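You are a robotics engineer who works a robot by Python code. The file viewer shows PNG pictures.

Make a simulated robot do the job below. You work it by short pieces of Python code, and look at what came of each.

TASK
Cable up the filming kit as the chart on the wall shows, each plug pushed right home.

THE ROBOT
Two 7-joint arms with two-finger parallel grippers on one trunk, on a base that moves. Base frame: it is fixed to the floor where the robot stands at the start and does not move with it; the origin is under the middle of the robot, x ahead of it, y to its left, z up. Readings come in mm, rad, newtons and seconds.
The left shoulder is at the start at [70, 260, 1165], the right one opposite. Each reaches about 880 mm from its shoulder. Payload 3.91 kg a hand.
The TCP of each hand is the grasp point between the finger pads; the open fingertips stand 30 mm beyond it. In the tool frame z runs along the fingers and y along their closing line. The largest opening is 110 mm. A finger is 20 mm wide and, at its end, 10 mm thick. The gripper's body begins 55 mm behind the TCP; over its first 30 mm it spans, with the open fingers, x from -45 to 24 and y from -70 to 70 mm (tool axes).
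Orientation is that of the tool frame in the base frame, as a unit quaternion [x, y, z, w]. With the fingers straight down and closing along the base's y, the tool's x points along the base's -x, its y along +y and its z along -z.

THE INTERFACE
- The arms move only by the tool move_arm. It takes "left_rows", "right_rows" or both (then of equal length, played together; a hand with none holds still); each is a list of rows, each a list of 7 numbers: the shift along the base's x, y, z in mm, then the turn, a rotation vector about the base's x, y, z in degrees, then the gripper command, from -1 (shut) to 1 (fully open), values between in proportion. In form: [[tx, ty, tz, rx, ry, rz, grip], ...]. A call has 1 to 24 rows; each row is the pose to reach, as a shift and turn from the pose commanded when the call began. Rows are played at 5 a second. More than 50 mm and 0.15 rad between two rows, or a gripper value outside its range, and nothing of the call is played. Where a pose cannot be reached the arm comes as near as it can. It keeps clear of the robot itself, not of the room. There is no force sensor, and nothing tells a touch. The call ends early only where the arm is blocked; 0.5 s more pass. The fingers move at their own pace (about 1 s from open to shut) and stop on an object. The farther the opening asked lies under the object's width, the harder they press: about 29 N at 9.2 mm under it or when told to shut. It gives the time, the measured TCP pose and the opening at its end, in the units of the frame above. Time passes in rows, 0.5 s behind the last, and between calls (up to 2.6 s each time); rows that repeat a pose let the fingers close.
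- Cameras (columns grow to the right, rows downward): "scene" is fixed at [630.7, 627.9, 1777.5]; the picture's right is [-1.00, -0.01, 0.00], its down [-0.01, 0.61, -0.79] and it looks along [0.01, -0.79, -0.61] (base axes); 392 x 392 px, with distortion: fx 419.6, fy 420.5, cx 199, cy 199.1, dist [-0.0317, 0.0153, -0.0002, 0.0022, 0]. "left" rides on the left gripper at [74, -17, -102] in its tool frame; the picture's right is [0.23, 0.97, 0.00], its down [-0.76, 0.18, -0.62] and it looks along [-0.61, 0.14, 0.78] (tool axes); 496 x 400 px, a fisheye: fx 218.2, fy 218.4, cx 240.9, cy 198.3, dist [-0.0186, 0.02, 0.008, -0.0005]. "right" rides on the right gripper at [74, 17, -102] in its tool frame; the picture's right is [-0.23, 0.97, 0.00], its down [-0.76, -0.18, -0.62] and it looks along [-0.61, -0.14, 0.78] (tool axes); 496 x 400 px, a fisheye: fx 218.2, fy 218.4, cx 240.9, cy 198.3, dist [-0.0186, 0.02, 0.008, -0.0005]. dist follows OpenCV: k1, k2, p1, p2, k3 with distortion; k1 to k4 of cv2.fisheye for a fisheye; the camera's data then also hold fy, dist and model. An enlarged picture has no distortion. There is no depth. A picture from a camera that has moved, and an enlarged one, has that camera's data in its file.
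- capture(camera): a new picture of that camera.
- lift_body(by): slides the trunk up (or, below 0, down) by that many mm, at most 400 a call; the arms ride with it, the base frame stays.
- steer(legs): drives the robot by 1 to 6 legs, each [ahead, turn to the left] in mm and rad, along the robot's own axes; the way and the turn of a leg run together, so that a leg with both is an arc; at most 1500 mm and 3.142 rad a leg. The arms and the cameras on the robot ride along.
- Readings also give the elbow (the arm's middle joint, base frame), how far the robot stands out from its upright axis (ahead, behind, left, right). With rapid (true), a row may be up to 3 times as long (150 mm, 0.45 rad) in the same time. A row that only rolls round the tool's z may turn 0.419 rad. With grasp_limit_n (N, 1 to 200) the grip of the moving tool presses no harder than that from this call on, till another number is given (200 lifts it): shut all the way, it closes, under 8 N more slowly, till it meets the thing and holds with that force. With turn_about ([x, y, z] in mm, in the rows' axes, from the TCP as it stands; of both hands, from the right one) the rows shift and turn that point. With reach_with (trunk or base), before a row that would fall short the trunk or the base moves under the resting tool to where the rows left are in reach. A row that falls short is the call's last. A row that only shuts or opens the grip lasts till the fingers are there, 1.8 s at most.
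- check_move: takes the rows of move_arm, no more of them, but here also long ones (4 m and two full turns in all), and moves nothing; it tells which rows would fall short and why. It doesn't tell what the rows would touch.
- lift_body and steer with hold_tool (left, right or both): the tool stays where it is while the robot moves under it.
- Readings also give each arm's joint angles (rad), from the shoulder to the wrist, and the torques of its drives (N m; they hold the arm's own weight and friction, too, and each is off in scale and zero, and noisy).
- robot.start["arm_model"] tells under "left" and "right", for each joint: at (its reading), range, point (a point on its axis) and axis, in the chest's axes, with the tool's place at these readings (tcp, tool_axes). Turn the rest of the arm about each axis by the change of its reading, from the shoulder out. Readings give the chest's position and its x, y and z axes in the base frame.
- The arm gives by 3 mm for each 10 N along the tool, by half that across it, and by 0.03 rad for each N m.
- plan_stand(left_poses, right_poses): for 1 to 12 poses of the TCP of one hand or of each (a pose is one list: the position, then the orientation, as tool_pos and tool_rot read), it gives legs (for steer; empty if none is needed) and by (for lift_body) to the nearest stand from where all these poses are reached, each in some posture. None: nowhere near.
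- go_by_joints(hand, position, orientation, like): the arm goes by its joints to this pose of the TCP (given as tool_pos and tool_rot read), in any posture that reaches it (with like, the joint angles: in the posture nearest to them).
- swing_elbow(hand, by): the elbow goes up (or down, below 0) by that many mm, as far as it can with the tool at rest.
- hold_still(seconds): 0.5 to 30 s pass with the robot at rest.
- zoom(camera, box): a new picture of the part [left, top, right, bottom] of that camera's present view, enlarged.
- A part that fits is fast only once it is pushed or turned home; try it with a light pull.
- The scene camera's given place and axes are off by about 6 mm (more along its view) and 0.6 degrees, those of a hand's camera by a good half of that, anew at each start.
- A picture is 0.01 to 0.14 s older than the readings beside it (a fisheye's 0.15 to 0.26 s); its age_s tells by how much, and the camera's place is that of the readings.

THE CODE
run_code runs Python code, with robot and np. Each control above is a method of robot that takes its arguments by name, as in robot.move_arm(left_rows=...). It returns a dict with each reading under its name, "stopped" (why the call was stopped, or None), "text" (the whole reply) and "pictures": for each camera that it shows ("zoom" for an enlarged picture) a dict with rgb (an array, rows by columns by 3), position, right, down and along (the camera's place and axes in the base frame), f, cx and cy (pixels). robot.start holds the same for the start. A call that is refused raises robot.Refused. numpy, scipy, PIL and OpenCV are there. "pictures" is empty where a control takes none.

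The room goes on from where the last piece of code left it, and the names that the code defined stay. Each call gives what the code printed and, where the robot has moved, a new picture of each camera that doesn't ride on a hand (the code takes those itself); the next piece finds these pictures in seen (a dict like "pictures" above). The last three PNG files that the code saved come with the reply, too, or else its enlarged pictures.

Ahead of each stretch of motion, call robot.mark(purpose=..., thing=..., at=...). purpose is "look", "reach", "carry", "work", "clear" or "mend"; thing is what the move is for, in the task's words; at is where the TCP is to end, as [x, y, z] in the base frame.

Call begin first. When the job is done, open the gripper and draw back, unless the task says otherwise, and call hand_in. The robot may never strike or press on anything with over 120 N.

Request:
begin()

```text
The code runs in /workdir/runs/start0.
time_s: 0.0
left_tool_pos: [314.6, -36.5, 1143.1]
left_tool_rot: [0.0, 1.0, 0.0, 0.0]
left_gripper_width: 109.8
left_joint angles: [2.353, -0.037, -1.503, 1.988, -1.215, 0.71, -2.527]
left_joint torques: [14.08, 8.3, 4.16, -6.37, 0.08, 0.15, -0.06]
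left_elbow: [335.5, 218.2, 1431.8]
right_tool_pos: [351.9, -526.1, 1136.1]
right_tool_rot: [-0.001, 1.0, 0.0, 0.0]
right_gripper_width: 110.1
right_joint angles: [-0.016, 2.253, 0.136, 1.967, -1.365, 0.663, 2.093]
right_joint torques: [10.11, 20.05, 5.81, -2.42, 0.02, -0.05, 0.07]
right_elbow: [105.9, -553.6, 1406.8]
trunk travel left (down, up): [-675.0, 265.0]
robot x, y, heading: [1.8, -0.3, 0.002]
stands out: [417.0, 284.0, 323.0, 633.0]
chest position: [-0.7, -0.0, 1166.2]
chest axes: [[1.0, 0.0, -0.0001], [0.0, 1.0, 0.0002], [0.0001, -0.0002, 1.0]]
at 0 s; pictures: scene
```

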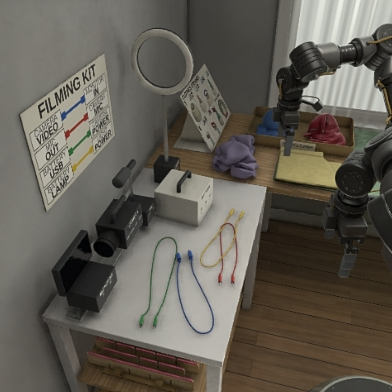

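```python
from PIL import Image
import cv2, json
print(robot.start.keys())
print(json.dumps(robot.start['arm_model']))
def sv(p,name):
    Image.fromarray(np.asarray(p['rgb']).astype(np.uint8)).save(name)
def show(r):
    for k,p in r['pictures'].items():
        print(k,{a:(b if a!='rgb' else b.shape) for a,b in p.items()})
r=robot.zoom(camera='scene',box=[10,50,130,220]); show(r); sv(r['pictures']['zoom'],'chart.png')
r=robot.capture(camera='left'); show(r); sv(r['pictures']['left'],'l.png')
r=robot.capture(camera='right'); show(r); sv(r['pictures']['right'],'r.png')
```

```text
dict_keys(['stopped', 'text', 'time_s', 'left_tool_pos', 'left_tool_rot', 'left_gripper_width', 'left_joint angles', 'left_joint torques', 'left_elbow', 'right_tool_pos', 'right_tool_rot', 'right_gripper_width', 'right_joint angles', 'right_joint torques', 'right_elbow', 'trunk travel left (down, up)', 'robot x, y, heading', 'stands out', 'chest position', 'chest axes', 'pictures', 'arm_model'])
{"left": {"at": [2.35201, -0.03595, -1.50343, 1.98723, -1.21475, 0.71087, -2.52706], "range": [[-1.15192, 2.96706], [-0.40143, 2.56563], [-2.56563, 2.56563], [0.03491, 2.51327], [-1.46608, 1.46608], [-2.00713, 2.00713], [-3.00197, 3.00197]], "point": [[69.9, 188.1, 0.0], [69.9, 260.4, 0.0], [150.4, 256.4, 79.9], [336.1, 216.0, 267.0], [273.2, -5.8, 226.0], [314.6, -35.0, 167.3], [314.6, -35.0, 112.3]], "axis": [[0.0, -1.0, 0.0002], [-0.7042, 0.0002, 0.71], [-0.7095, 0.0358, -0.7038], [0.7009, -0.0674, -0.7101], [-0.6194, 0.4362, -0.6528], [0.5759, 0.8175, -0.0002], [-0.0002, 0.0003, 1.0]], "slides": [false, false, false, false, false, false, false], "tcp": [314.6, -35.0, -22.7], "tool_axes": [[-1.0, -0.0008, -0.0002], [-0.0008, 1.0, -0.0003], [0.0002, -0.0003, -1.0]]}, "right": {"at": [-0.01553, 2.25252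, 0.13579, 1.96751, -1.3652, 0.6634, 2.0923], "range": [[-1.15192, 2.96706], [-0.40143, 2.56563], [-2.56563, 2.56563], [0.03491, 2.51327], [-1.46608, 1.46608], [-2.00713, 2.00713], [-3.00197, 3.00197]], "point": [[69.9, -187.5, 0.1], [69.9, -259.9, 0.1], [71.0, -348.0, 71.7], [104.3, -551.0, 241.4], [328.0, -484.3, 223.2], [351.8, -525.7, 162.1], [351.8, -525.7, 107.1]], "axis": [[0.0, -1.0, 0.0002], [-0.9999, 0.0, 0.0155], [0.0098, -0.7763, 0.6303], [-0.1234, 0.6246, 0.7711], [0.3925, -0.683, 0.616], [0.867, 0.4983, 0.0], [0.0001, -0.0002, -1.0]], "slides": [false, false, false, false, false, false, false], "tcp": [351.8, -525.7, -27.9], "tool_axes": [[-1.0, -0.0001, -0.0001], [-0.0001, 1.0, -0.0002], [0.0001, -0.0002, -1.0]]}}
zoom {'position': array([ 630.7,  627.9, 1777.5]), 'right': array([-0.9999, -0.0124,  0.    ]), 'down': array([-0.0076,  0.6097, -0.7926]), 'along': array([ 0.0098, -0.7925, -0.6098]), 'f': 959.5, 'cx': 462.4, 'cy': 343.8, 'age_s': 0.104, 'rgb': (392, 392, 3)}
left {'position': array([ 240.5,  -52.7, 1244.1]), 'right': array([-2.270e-01,  9.739e-01, -1.000e-04]), 'down': array([0.7611, 0.1774, 0.6239]), 'along': array([ 0.6077,  0.1415, -0.7815]), 'f': 218.2, 'cx': 240.9, 'cy': 198.3, 'fy': 218.4, 'dist': array([-0.0186,  0.02  ,  0.008 , -0.0005]), 'model': 'fisheye', 'age_s': 0.225, 'rgb': (400, 496, 3)}
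right {'position': array([ 277.9, -510.3, 1239.2]), 'right': array([2.276e-01, 9.738e-01, 1.000e-04]), 'down': array([ 0.7615, -0.1781,  0.6233]), 'along': array([ 0.6069, -0.1417, -0.7821]), 'f': 218.2, 'cx': 240.9, 'cy': 198.3, 'fy': 218.4, 'dist': array([-0.0186,  0.02  ,  0.008 , -0.0005]), 'model': 'fisheye', 'age_s': 0.198, 'rgb': (400, 496, 3)}
at 0 s; pictures: chart.png, l.png, r.png
```

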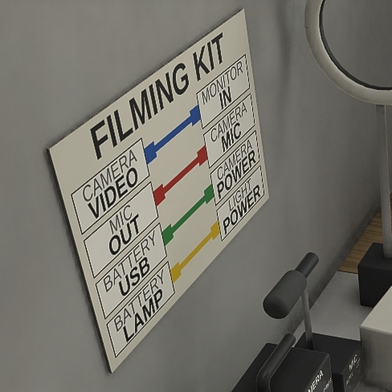

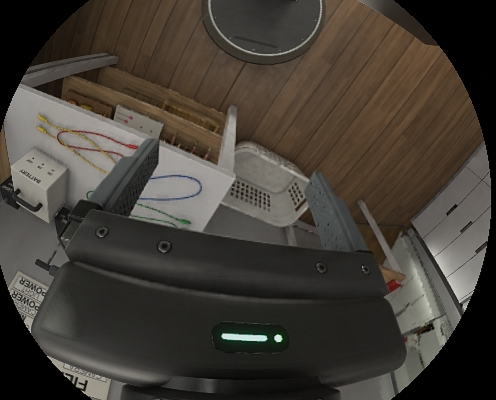

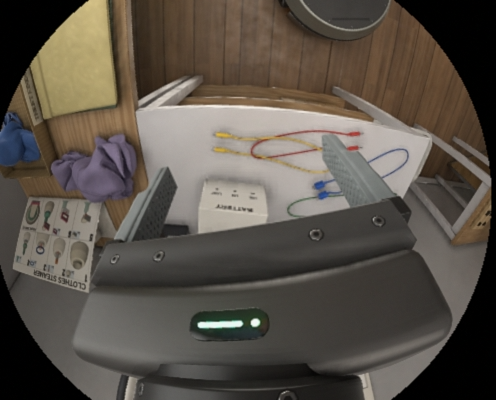

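```python
Z={}
def zoom(cam,box,name,scale=2):
    r=robot.zoom(camera=cam,box=box); p=r['pictures']['zoom']; Z[name]=p
    im=Image.fromarray(np.asarray(p['rgb']).astype(np.uint8))
    if scale!=1: im=im.resize((im.width*scale,im.height*scale),Image.BICUBIC)
    im.save(name+'.png'); return p
p=zoom('scene',[40,210,150,320],'s1')
p=zoom('scene',[100,140,230,270],'s2')
p=zoom('scene',[125,200,265,340],'s3')
```

```text
at 0 s; pictures: s1.png, s2.png, s3.png
```

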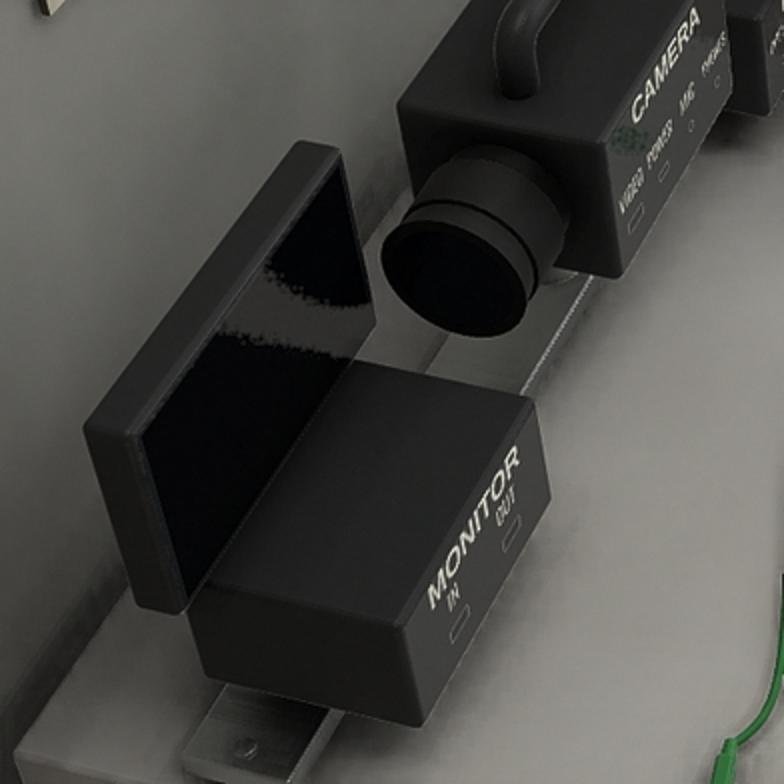

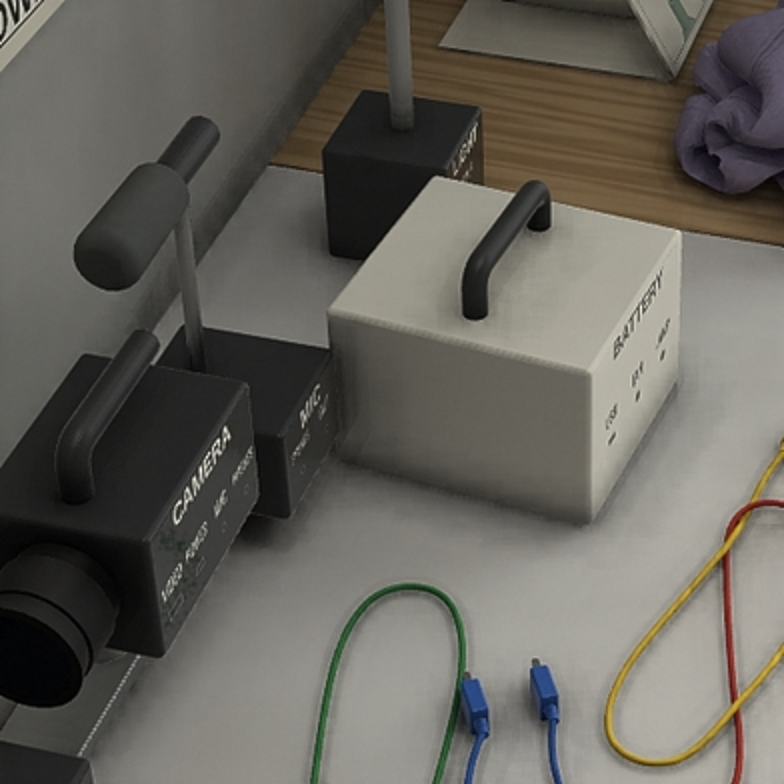

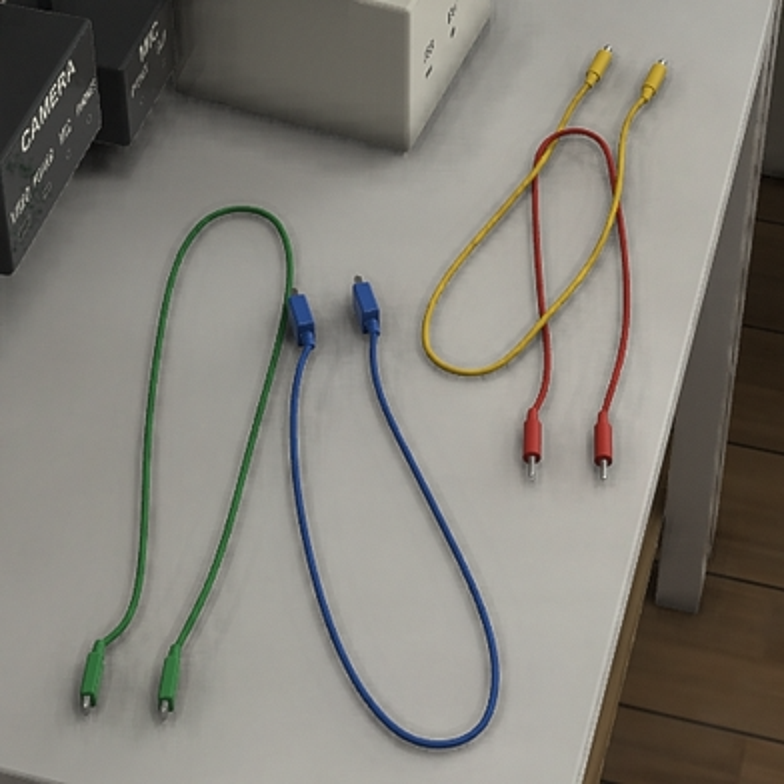

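```python
p=zoom('scene',[130,295,180,345],'a1')
p=zoom('scene',[165,235,215,285],'a2')
p=zoom('scene',[205,195,255,245],'a3')
for k in ['a1','a2','a3']:
    print({a:b for a,b in Z[k].items() if a!='rgb'})
```

```text
{'position': array([ 630.7,  627.9, 1777.5]), 'right': array([-0.9999, -0.0124,  0.    ]), 'down': array([-0.0076,  0.6097, -0.7926]), 'along': array([ 0.0098, -0.7925, -0.6098]), 'f': 3258.3, 'cx': 539.6, 'cy': -744.8, 'age_s': 0.104}
{'position': array([ 630.7,  627.9, 1777.5]), 'right': array([-0.9999, -0.0124,  0.    ]), 'down': array([-0.0076,  0.6097, -0.7926]), 'along': array([ 0.0098, -0.7925, -0.6098]), 'f': 3279.8, 'cx': 266.8, 'cy': -279.7, 'age_s': 0.104}
{'position': array([ 630.7,  627.9, 1777.5]), 'right': array([-0.9999, -0.0124,  0.    ]), 'down': array([-0.0076,  0.6097, -0.7926]), 'along': array([ 0.0098, -0.7925, -0.6098]), 'f': 3285.2, 'cx': -46.8, 'cy': 32.4, 'age_s': 0.104}
at 0 s; pictures: a1.png, a2.png, a3.png
```

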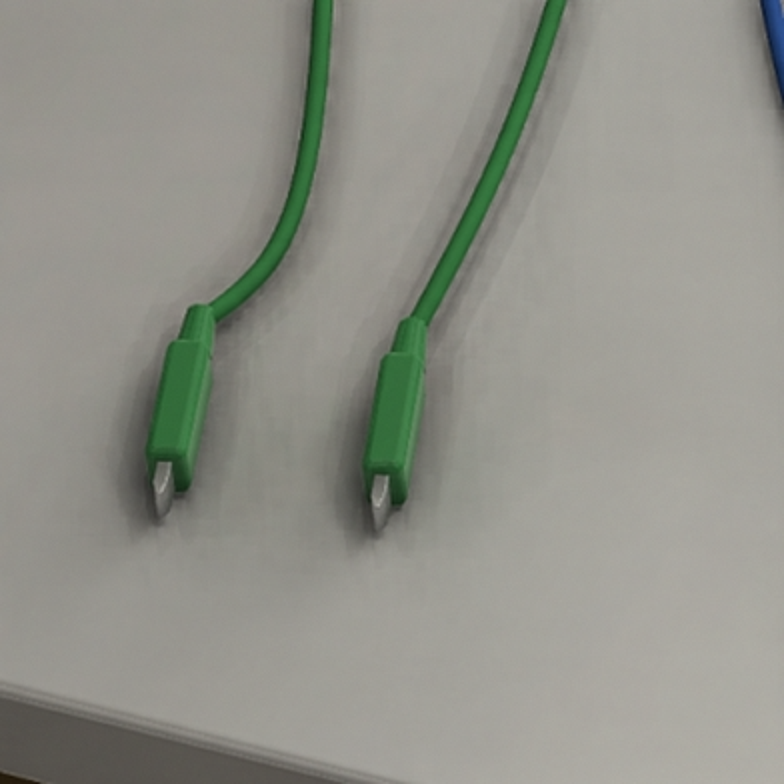

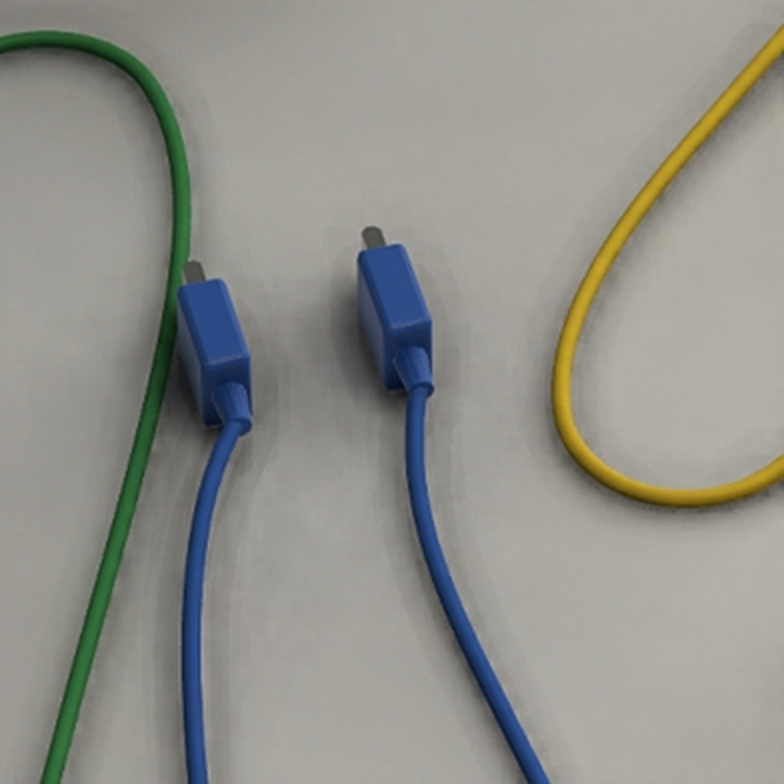

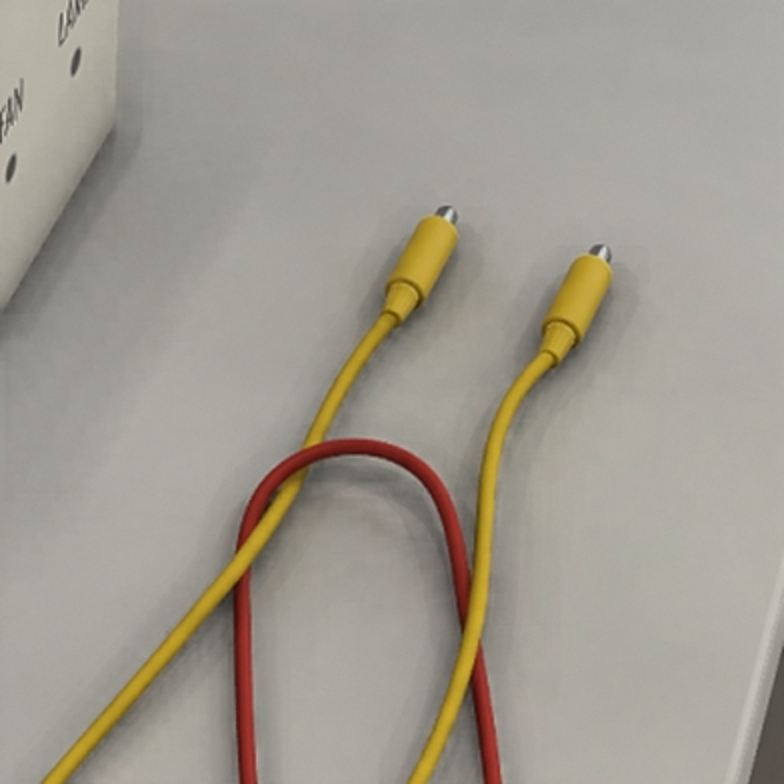

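```python
p=zoom('right',[190,110,290,230],'b1')
p=zoom('right',[280,110,420,230],'b2')
p=zoom('left',[0,90,130,230],'b3')
for k in ['b1','b2','b3']:
    print({a:b for a,b in Z[k].items() if a!='rgb'},Z[k]['rgb'].shape)
```

```text
{'position': array([ 277.9, -510.3, 1239.2]), 'right': array([2.276e-01, 9.738e-01, 1.000e-04]), 'down': array([ 0.7615, -0.1781,  0.6233]), 'along': array([ 0.6069, -0.1417, -0.7821]), 'f': 844.4, 'cx': 251.7, 'cy': 369.9, 'age_s': 0.198} (496, 496, 3)
{'position': array([ 277.9, -510.3, 1239.2]), 'right': array([2.276e-01, 9.738e-01, 1.000e-04]), 'down': array([ 0.7615, -0.1781,  0.6233]), 'along': array([ 0.6069, -0.1417, -0.7821]), 'f': 507.5, 'cx': -92.8, 'cy': 344.1, 'age_s': 0.198} (496, 496, 3)
{'position': array([ 240.5,  -52.7, 1244.1]), 'right': array([-2.270e-01,  9.739e-01, -1.000e-04]), 'down': array([0.7611, 0.1774, 0.6239]), 'along': array([ 0.6077,  0.1415, -0.7815]), 'f': 207.0, 'cx': 443.7, 'cy': 443.7, 'age_s': 0.225} (496, 496, 3)
at 0 s; pictures: b1.png, b2.png, b3.png
```

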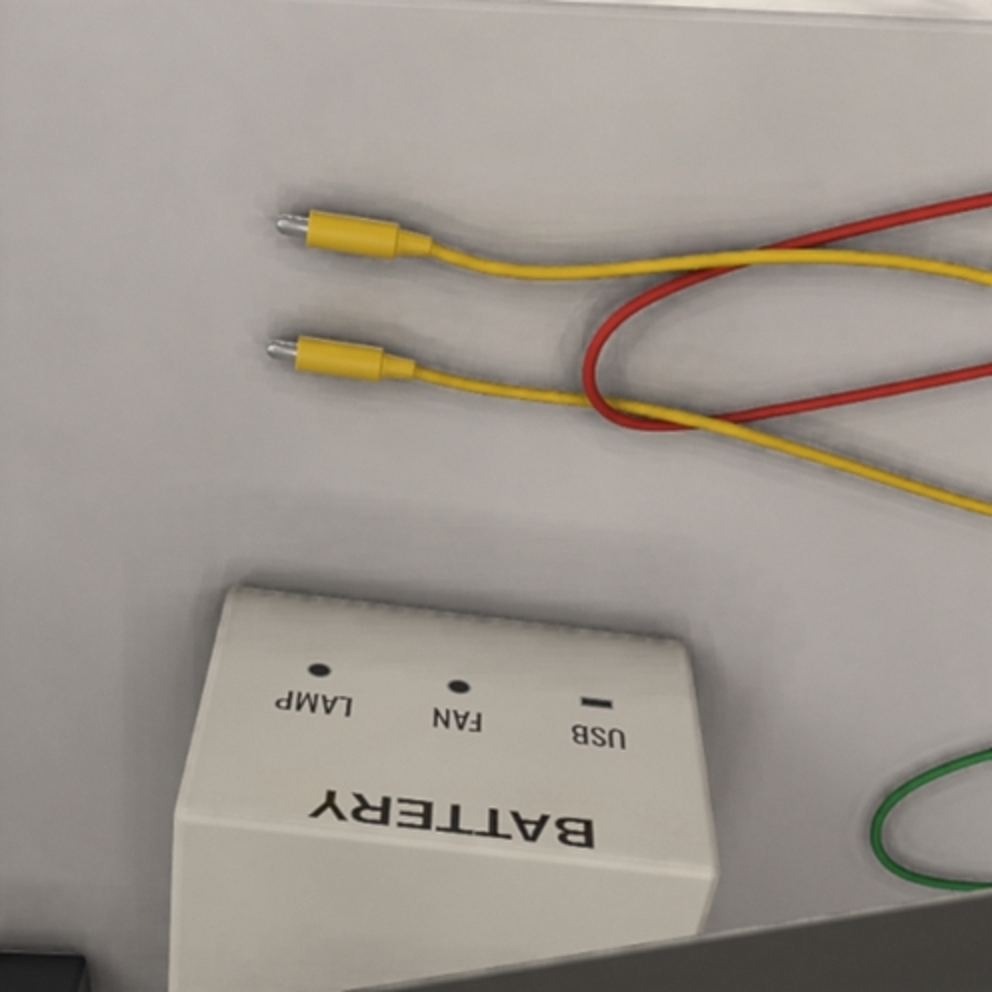

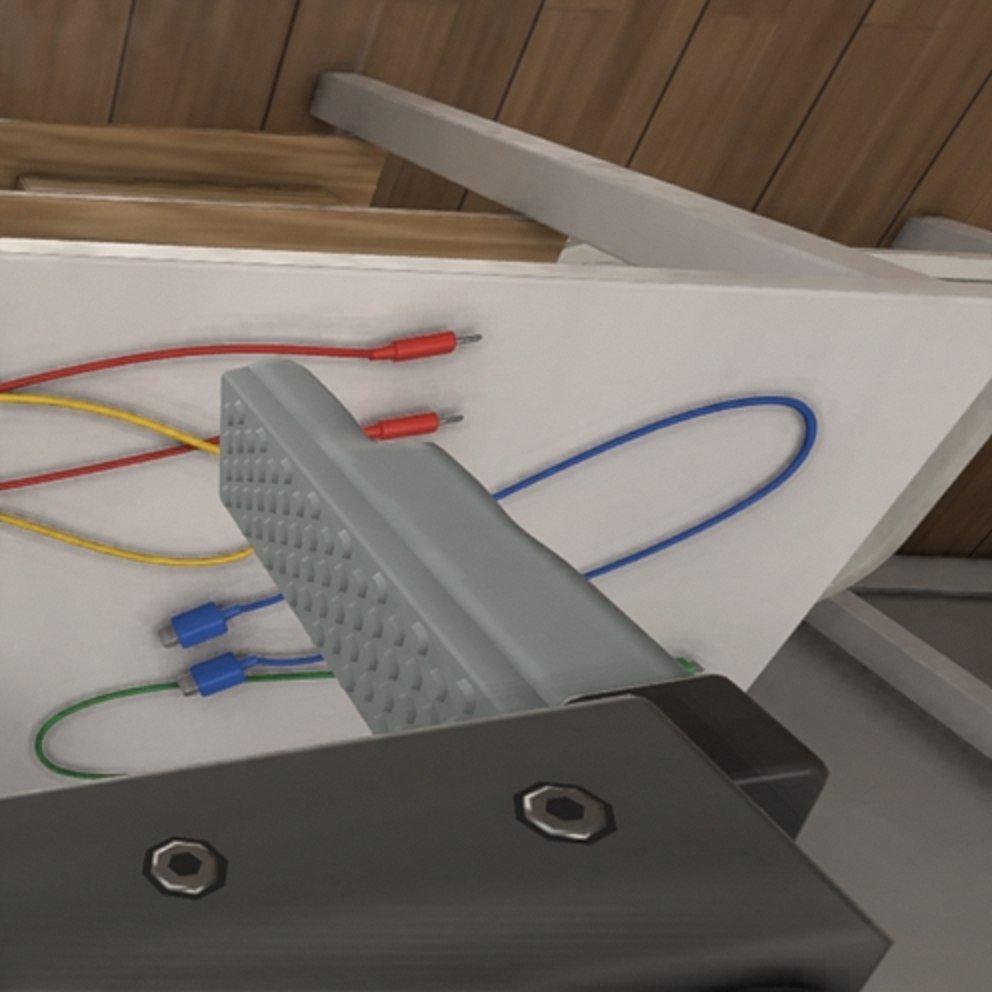

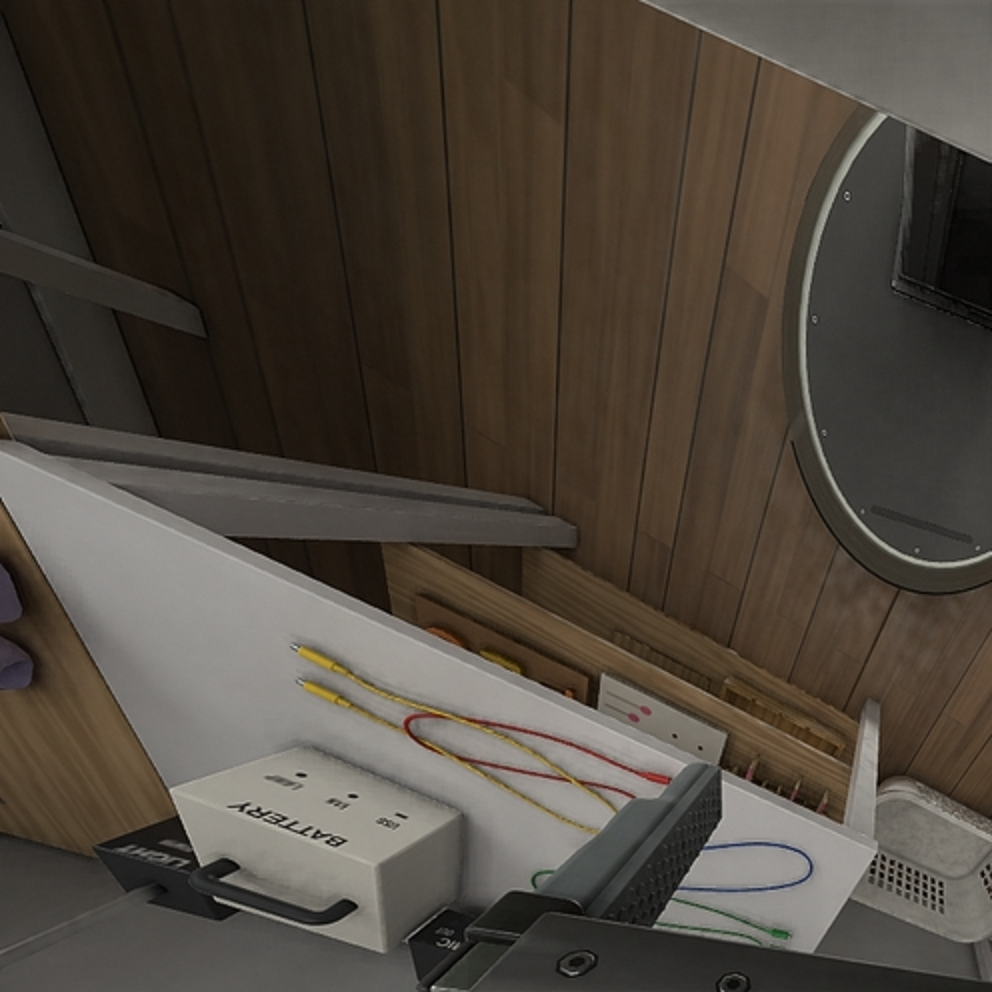

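```python
from scipy.spatial.transform import Rotation as Rot
np.set_printoptions(precision=1,suppress=True,linewidth=160)
def ray(p,u,v,scale=2):
    # u,v in the saved (scaled) picture
    u=(u+0.5)/scale-0.5; v=(v+0.5)/scale-0.5
    x=(u-p['cx'])/p['f']; y=(v-p['cy'])/p.get('fy',p['f'])
    if 'dist' in p:
        K=np.array([[p['f'],0,p['cx']],[0,p.get('fy',p['f']),p['cy']],[0,0,1.]])
        pt=np.array([[[u,v]]],float)
        if p.get('model')=='fisheye': x,y=cv2.fisheye.undistortPoints(pt,K,np.array(p['dist'],float))[0,0]
        else: x,y=cv2.undistortPoints(pt,K,np.array(p['dist'],float))[0,0]
    d=np.array(p['along'])+x*np.array(p['right'])+y*np.array(p['down'])
    return np.array(p['position'],float),d/np.linalg.norm(d)
def tri(*rays):
    A=np.zeros((3,3));b=np.zeros(3)
    for o,d in rays:
        M=np.eye(3)-np.outer(d,d);A+=M;b+=M@o
    X=np.linalg.solve(A,b)
    return X,np.array([np.linalg.norm(np.cross(X-o,d)) for o,d in rays])
def onz(r,z):
    o,d=r; return o+d*(z-o[2])/d[2]
print('y1 tip',tri(ray(Z['a3'],450,210),ray(Z['b1'],268,349),ray(Z['b3'],297,682)))
print('y2 tip',tri(ray(Z['a3'],603,249),ray(Z['b1'],277,225),ray(Z['b3'],292,648)))
print('y1 boot',tri(ray(Z['a3'],393,318),ray(Z['b1'],414,369)))
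print('y2 boot',tri(ray(Z['a3'],549,359),ray(Z['b1'],431,245)))
print('LAMP',tri(ray(Z['a3'],76,62),ray(Z['b1'],319,669),ray(Z['b3'],301,775)))
print('FAN',tri(ray(Z['a3'],11,168),ray(Z['b1'],459,686),ray(Z['b3'],353,796)))
print('USB',tri(ray(Z['s2'],612,439),ray(Z['b1'],597,703),ray(Z['b3'],401,815)))
print('red1 tip',tri(ray(Z['s3'],531,478),ray(Z['b2'],463,417)))
print('red2 tip',tri(ray(Z['s3'],604,480),ray(Z['b2'],481,338)))
print('blue1 boot',tri(ray(Z['a2'],238,426),ray(Z['b2'],259,662)))
print('blue2 boot',tri(ray(Z['a2'],421,388),ray(Z['b2'],241,610)))
print('bat top corners',tri(ray(Z['s2'],589,370),ray(Z['b1'],716,875),ray(Z['b3'],375,866)),tri(ray(Z['s2'],680,233),ray(Z['b1'],176,815),ray(Z['b3'],171,790)))
print('bat bottom',tri(ray(Z['s2'],588,522),ray(Z['b1'],688,642),ray(Z['b3'],462,812)))
```

```text
y1 tip (array([ 496.6, -645.1,  751. ]), array([14.9, 12.1, 11.3]))
y2 tip (array([ 459.2, -629.2,  752. ]), array([15.5, 12.1, 10.6]))
y1 boot (array([ 518.2, -598.8,  747.9]), array([11.9, 11.9]))
y2 boot (array([ 480.2, -583. ,  748.9]), array([12.7, 12.7]))
LAMP (array([ 592. , -655.5,  788.8]), array([13.1, 11.6, 12.6]))
FAN (array([ 608.1, -611.4,  790.1]), array([13. , 11.4, 12.3]))
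USB (array([ 624. , -567.7,  791.1]), array([13. , 11.1, 12.5]))
red1 tip (array([ 567.3, -245.2,  758.1]), array([10.9, 10.9]))
red2 tip (array([ 526.2, -243.9,  759.2]), array([10.9, 10.9]))
blue1 boot (array([ 698.6, -339.9,  761.9]), array([8.9, 8.9]))
blue2 boot (array([ 659.3, -351.5,  761.4]), array([9.9, 9.9]))
bat top corners (array([ 638.1, -537.1,  868.4]), array([12.4, 11.1, 12.1])) (array([ 583.4, -690.8,  861.3]), array([11.4, 10.3, 12.7]))
bat bottom (array([ 636.9, -536.2,  749.3]), array([14.7, 12.3, 13. ]))
at 0 s; pictures: none, as the robot has not moved
```

```python
S0=robot.start['pictures']['scene']
print({a:b for a,b in S0.items() if a!='rgb'})
for n,(u,v) in dict(fl=(223,363),bl=(42,318),fr=(267,187),br=(144,168)).items():
    print(n,onz(ray(S0,u,v,1),745))
p=zoom('scene',[85,265,125,315],'c1')
p=zoom('scene',[115,205,160,250],'c2')
p=zoom('scene',[150,148,195,193],'c3')
```

```text
{'position': array([ 630.7,  627.9, 1777.5]), 'right': array([-1., -0.,  0.]), 'down': array([-0. ,  0.6, -0.8]), 'along': array([ 0. , -0.8, -0.6]), 'f': 419.6, 'cx': 199.0, 'cy': 199.1, 'fy': 420.5, 'dist': array([-0.,  0., -0.,  0.,  0.]), 'model': 'radial', 'age_s': 0.104}
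fl [574.3   5.7 745. ]
bl [1106.7 -130.6  745. ]
fr [ 363.4 -800.5  745. ]
br [ 896.1 -938.4  745. ]
at 0 s; pictures: c1.png, c2.png, c3.png
```

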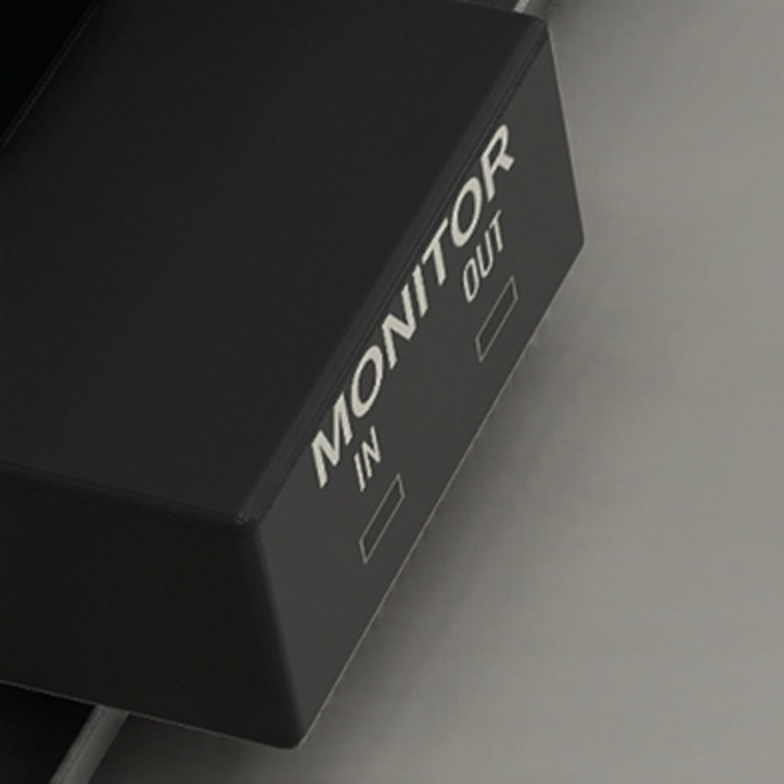

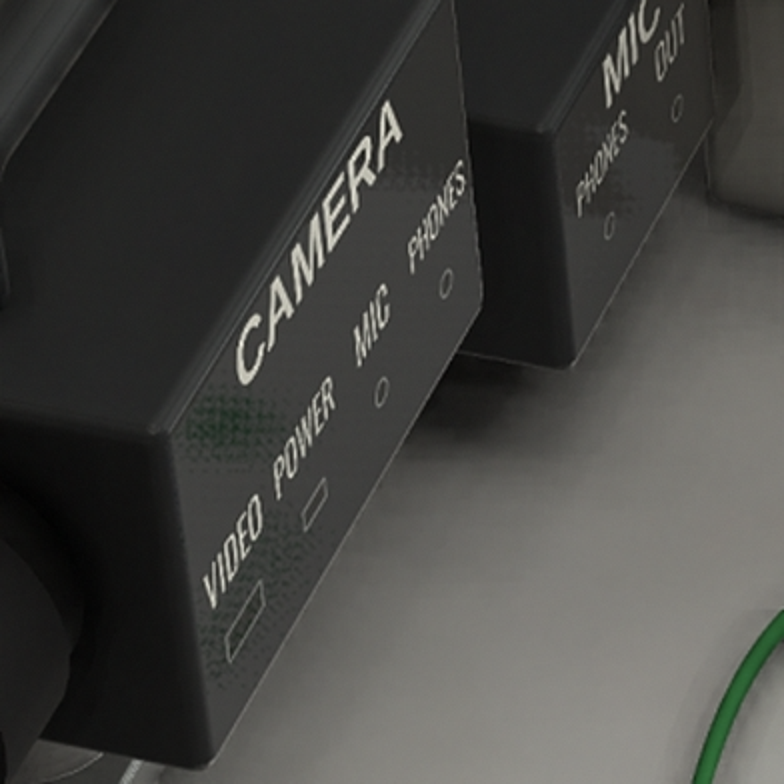

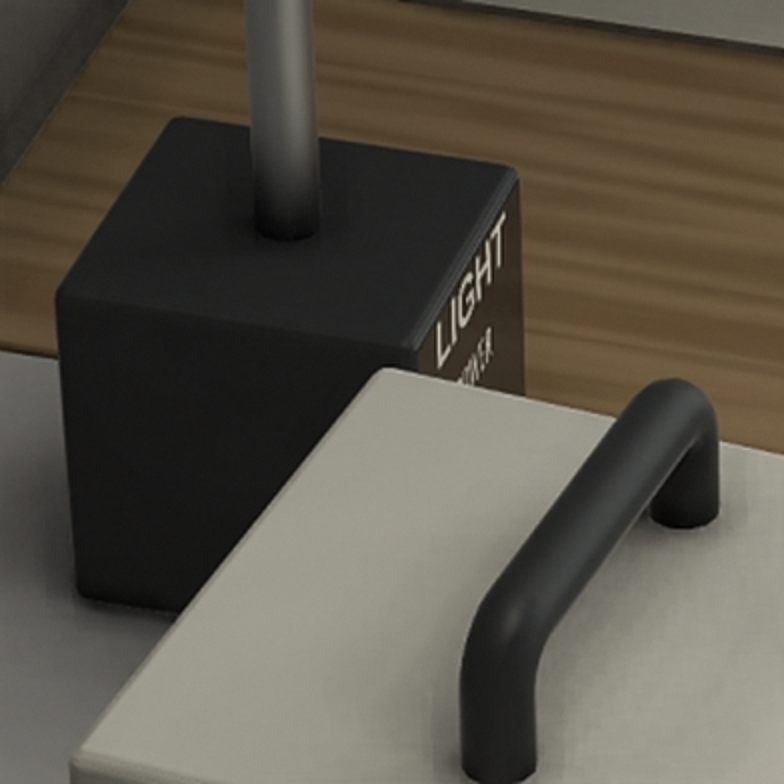

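```python
np.set_printoptions(precision=2,suppress=True,linewidth=160)
r=robot.capture(camera='left'); print(r['text'])
p=zoom('scene',[315,215,381,281],'g1')
p=zoom('scene',[258,95,324,161],'g2')
p=zoom('left',[60,120,190,250],'g3')
```

```text
taken
at 0 s; pictures: g1.png, g2.png, g3.png
```

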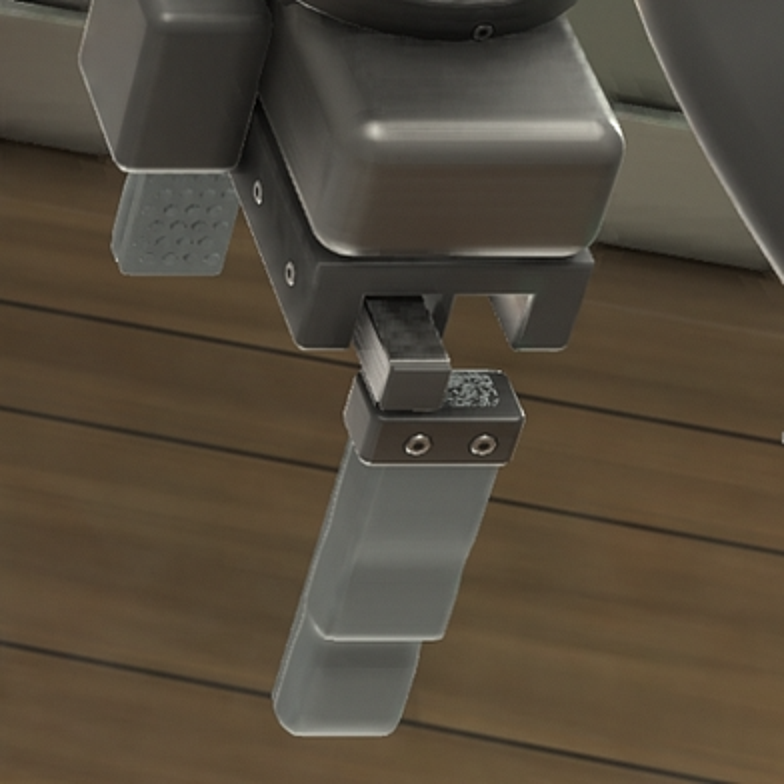

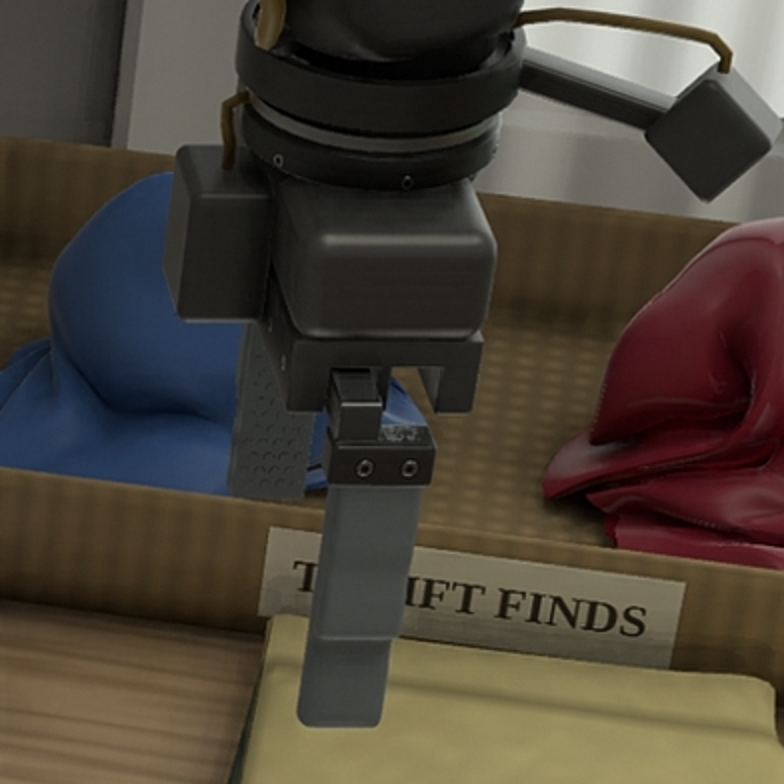

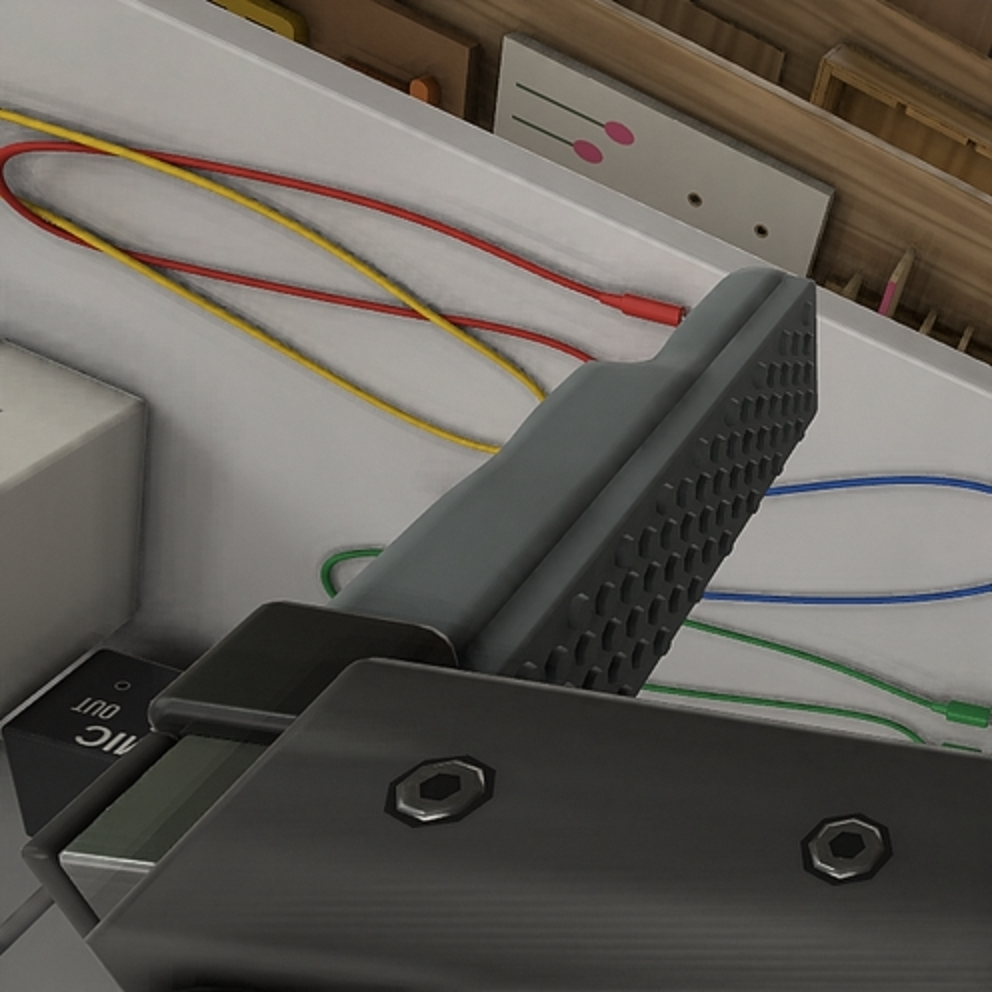

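```python
def mosaic(names,out,cols=2,size=600):
    ims=[Image.fromarray(np.asarray(Z[n]['rgb']).astype(np.uint8)).resize((size,size),Image.BICUBIC) for n in names]
    rows=(len(ims)+cols-1)//cols
    M=Image.new('RGB',(cols*size,rows*size))
    for i,im in enumerate(ims): M.paste(im,((i%cols)*size,(i//cols)*size))
    M.save(out)
def zoomq(cam,box,name):
    r=robot.zoom(camera=cam,box=[float(b) for b in box]); p=r['pictures']['zoom']; Z[name]=p; p['cam']=cam; return p
zoomq('left',[125,125,175,175],'fl1');zoomq('left',[295,160,345,210],'fl2')
zoomq('right',[140,155,190,205],'fr1');zoomq('right',[305,125,355,175],'fr2')
mosaic(['fl1','fl2','fr1','fr2'],'m.png',2,496)
print(r.keys())
```

```text
dict_keys(['stopped', 'text', 'taken', 'pictures'])
at 0 s; pictures: m.png
```

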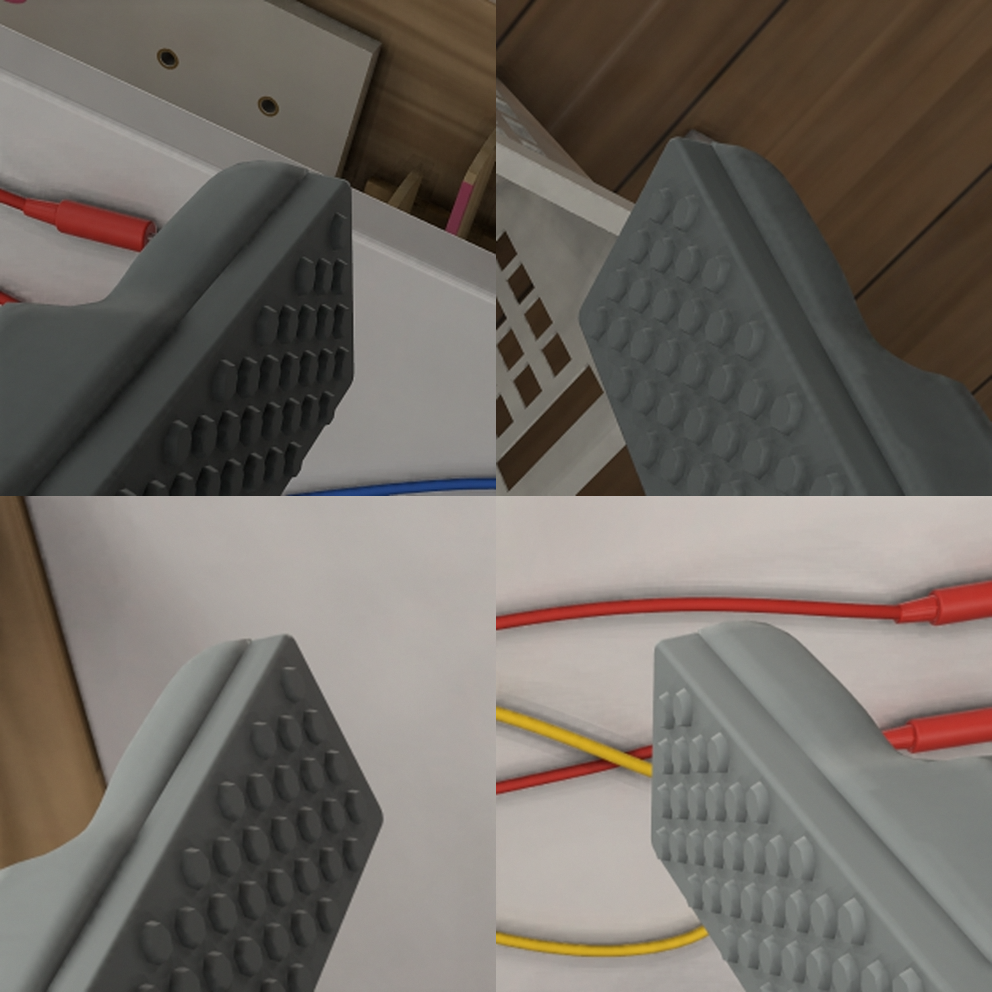

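```python
from scipy.optimize import least_squares
for k in Z:
    if 'cam' not in Z[k]:
        Z[k]['cam']='scene' if abs(Z[k]['position'][2]-1777.5)<1 else ('left' if Z[k]['position'][1]>-200 else 'right')
def axes(p):
    A=np.array([p['right'],p['down'],p['along']],float).T
    U,_,Vt=np.linalg.svd(A); return U@Vt
def camdir(p,u,v,scale):
    o,d=ray(p,u,v,scale); A=np.array([p['right'],p['down'],p['along']],float).T
    c=np.linalg.solve(A,d); return c/np.linalg.norm(c)
MOUNT={'left':(np.array([74,-17,-102.]),axes(dict(right=[0.2273,0.9738,0],down=[-0.7613,0.1777,-0.6236],along=[-0.6073,0.1417,0.7818]))),
       'right':(np.array([74,17,-102.]),axes(dict(right=[-0.2273,0.9738,0],down=[-0.7613,-0.1777,-0.6236],along=[-0.6073,-0.1417,0.7818])))}
OBS=[]   # (point, viewkey, dir, sigma_rad)
VIEWS={} # viewkey -> (cam,pos,R)
TOBS=[]  # (cam, tool point, dir, sigma_mm)
KNOWN={} # point -> (xyz, sigma)
def vkey(p):
    k=(p['cam'],)+tuple(np.round(p['position'],1))+tuple(np.round(p['along'],3))
    if k not in VIEWS: VIEWS[k]=(p['cam'],np.array(p['position'],float),axes(p))
    return k
def obs(name,zn,u,v,scale=2,px=1.5):
    p=Z[zn]; OBS.append((name,vkey(p),camdir(p,u,v,scale),max(px/scale/p['f'],2e-4)))
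def tobs(zn,u,v,pt,scale=1,s=0.5):
    p=Z[zn]; TOBS.append((p['cam'],np.array(pt,float),camdir(p,u,v,scale),s))
tobs('fl1',350,181,[10,-55,30]);tobs('fl1',354,380,[-10,-55,30])
tobs('fl2',672-496,137,[10,55,30]);tobs('fl2',578-496,320,[-10,55,30])
tobs('fr1',290,634-496,[10,-55,30]);tobs('fr1',384,819-496,[-10,-55,30])
tobs('fr2',655-496,644-496,[10,55,30]);tobs('fr2',651-496,850-496,[-10,55,30])
obs('ftL','g1',170.5,274);KNOWN['ftL']=(np.array([314.5,-36-55,1113.0]),1.0)
obs('ftR','g2',266,497);KNOWN['ftR']=(np.array([351.8,-526.5-55,1106.7]),1.0)
for n,l in {'y1tip':[('a3',450,210),('b1',268,349),('b3',297,682)],'y2tip':[('a3',603,249),('b1',277,225),('b3',292,648)],
 'y1boot':[('a3',393,318),('b1',414,369)],'y2boot':[('a3',549,359),('b1',431,245)],
 'LAMP':[('a3',76,62),('b1',319,669),('b3',301,775)],'FAN':[('a3',11,168),('b1',459,686),('b3',353,796)],
 'USB':[('s2',612,439),('b1',597,703),('b3',401,815)],
 'r1tip':[('s3',531,478),('b2',463,417)],'r2tip':[('s3',604,480),('b2',481,338)],
 'b1boot':[('a2',238,426),('b2',259,662)],'b2boot':[('a2',421,388),('b2',241,610)],
 'batTL':[('s2',589,370),('b1',716,875),('b3',375,866)],'batTR':[('s2',680,233),('b1',176,815),('b3',171,790)],
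 'micOUT':[('c2',677,108),('g3',122,686)],'g2boot':[('a1',414,322),('g3',932,706)],'r2boot':[('s3',604,411),('b2',371,353),('g3',600,297)]}.items():
    for zn,u,v in l: obs(n,zn,u,v,px=2.5)
CAL={c:np.zeros(6) for c in ['scene','left','right']}
PTS={}; VCOR={}
def campose(cam,pos,R,cal=None,vc=None):
    c=CAL[cam] if cal is None else cal
    if vc is not None: pos=pos+vc[:3]; R=Rot.from_rotvec(vc[3:]*1e-3).as_matrix()@R
    return pos+R@c[:3], R@Rot.from_rotvec(c[3:]*1e-3).as_matrix()
VSIG=np.array([0.6,0.6,0.6,0.6,0.6,0.6])
EXTRA=[]
def solve(verbose=True,show=None):
    from scipy.sparse import lil_matrix
    cnt={}
    for o in OBS: cnt.setdefault(o[0],set()).add(o[1])
    names=[n for n in cnt if len(cnt[n])>1 or n in KNOWN]
    O=[o for o in OBS if o[0] in names]
    vks=[k for k in VIEWS if k[0]!='scene' and any(o[1]==k for o in O)]
    for n in names:
        if n not in PTS:
            if n in KNOWN and len(cnt[n])<2: PTS[n]=KNOWN[n][0].copy(); continue
            rs=[]
            for o in O:
                if o[0]==n:
                    c,pos,R=VIEWS[o[1]]; P,Q=campose(c,pos,R); rs.append((P,Q@o[2]))
            PTS[n]=tri(*rs)[0]
    cams=['scene','left','right']
    x0=np.concatenate([CAL[c] for c in cams]+[VCOR.get(k,np.zeros(6)) for k in vks]+[PTS[n] for n in names])
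    ni={n:i for i,n in enumerate(names)}; allv=list(dict.fromkeys(o[1] for o in O)); vi={k:i for i,k in enumerate(allv)}
    oi=np.array([ni[o[0]] for o in O]); ov=np.array([vi[o[1]] for o in O]); od=np.array([o[2] for o in O]); osg=np.array([o[3] for o in O])
    e1=np.cross(od,[0,1,0.]); e1/=np.linalg.norm(e1,axis=1)[:,None]; e2=np.cross(od,e1)
    def unpack(x):
        cal={c:x[6*i:6*i+6] for i,c in enumerate(cams)}
        vc={k:x[18+6*i:24+6*i] for i,k in enumerate(vks)}
        return cal,vc,x[18+6*len(vks):].reshape(-1,3)
    def res(x,full=False):
        cal,vc,X=unpack(x)
        PQ=[campose(*VIEWS[k],cal[k[0]],vc.get(k)) for k in allv]
        P=np.array([a for a,b in PQ]);Q=np.array([b for a,b in PQ])
        d=np.einsum('nij,ni->nj',Q[ov],X[oi]-P[ov]); L=np.linalg.norm(d,axis=1); d=d/L[:,None]
        r=np.stack([(d*e1).sum(1),(d*e2).sum(1)],1)
        if full: return r*L[:,None],r/osg[:,None]
        out=[(r/osg[:,None]).ravel()]
        for c,pt,dd,s in TOBS:
            P_,Q_=campose(c,*MOUNT[c],cal[c]); out.append(np.cross(Q_.T@(pt-P_),dd)/s)
        for n,(k,s) in KNOWN.items():
            if n in ni: out.append((X[ni[n]]-k)/s)
        out.append(cal['scene']/[5,5,8,9,9,9]); out+= [cal[c]/[3,3,4,5,5,5] for c in ('left','right')]
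        out+=[vc[k]/VSIG for k in vks]
        for f in EXTRA: out.append(np.atleast_1d(f(lambda n:X[ni[n]])))
        return np.concatenate(out)
    s=least_squares(res,x0,loss='soft_l1',f_scale=2.5,x_scale='jac')
    cal,vc,X=unpack(s.x); CAL.update({c:v.copy() for c,v in cal.items()}); VCOR.update({k:v.copy() for k,v in vc.items()})
    C=np.linalg.pinv(s.jac.T@s.jac); sd=np.sqrt(np.diag(C))
    for n in names: PTS[n]=X[ni[n]].copy()
    mm,nr=res(s.x,True)
    if verbose:
        print('cost',round(s.cost,1),'n',len(O))
        for i,c in enumerate(cams): print(c,CAL[c],'+-',sd[6*i:6*i+6])
        for n in names:
            if show is None or n in show: print(n,PTS[n],'+-',sd[18+6*len(vks)+3*ni[n]:][:3],'res mm',np.linalg.norm(mm[oi==ni[n]],axis=1))
solve()
def cray(zn,u,v,scale=2):
    p=Z[zn]; k=vkey(p); P,Q=campose(*VIEWS[k],None,VCOR.get(k)); return P,Q@camdir(p,u,v,scale)
```

```text
cost 8.3 n 42
scene [ 7.67 -0.5  -2.02  0.99 13.59  4.93] +- [4.01 3.39 4.82 2.66 2.98 3.45]
left [ 2.57 -0.97  1.83  0.06  1.2  -2.77] +- [0.55 0.63 0.71 3.72 2.73 2.61]
right [-2.61  2.57  1.13  2.36  0.32 -2.61] +- [0.8  0.63 0.7  3.63 4.34 2.69]
ftL [ 314.86  -90.94 1112.77] +- [0.89 0.95 0.95] res mm [0.04]
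ftR [ 352.18 -581.68 1106.87] +- [0.9  0.97 0.89] res mm [0.08]
y1tip [ 482.95 -634.42  764.63] +- [1.58 2.3  2.84] res mm [0.12 0.16 1.12]
y2tip [ 446.54 -619.87  764.29] +- [1.5  2.19 2.8 ] res mm [0.26 0.37 1.77]
y1boot [ 499.45 -593.03  764.32] +- [1.59 2.1  2.69] res mm [0.08 0.13]
y2boot [ 462.83 -578.18  763.94] +- [1.51 1.99 2.64] res mm [0.01 0.02]
LAMP [ 575.59 -643.09  803.43] +- [1.73 2.29 2.6 ] res mm [0.16 0.27 0.66]
FAN [ 592.04 -601.12  803.65] +- [1.74 2.12 2.5 ] res mm [0.16 0.28 0.75]
USB [ 608.38 -559.05  803.7 ] +- [2.05 2.03 2.77] res mm [0.12 0.03 1.69]
r1tip [ 552.64 -248.79  763.66] +- [2.   2.15 2.86] res mm [0.01 0.01]
r2tip [ 512.18 -247.11  764.35] +- [1.91 2.09 2.79] res mm [0.46 0.47]
b1boot [ 679.84 -343.11  770.39] +- [2.07 2.23 2.78] res mm [0.09 0.83]
b2boot [ 641.27 -354.42  770.19] +- [1.93 2.14 2.68] res mm [0.   0.03]
batTL [ 621.86 -529.63  878.58] +- [1.95 1.71 2.3 ] res mm [1.22 0.29 0.7 ]
batTR [ 566.03 -675.92  876.15] +- [1.99 2.3  2.65] res mm [0.7  0.15 0.2 ]
micOUT [ 782.48 -560.99  809.73] +- [2.44 4.06 3.86] res mm [0.02 0.33]
g2boot [ 742.31 -133.38  765.23] +- [2.51 2.09 3.35] res mm [0.02 0.19]
r2boot [ 508.34 -297.13  765.36] +- [1.75 1.77 2.61] res mm [0.39 0.27 0.23]
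at 0 s; pictures: none, as the robot has not moved
```

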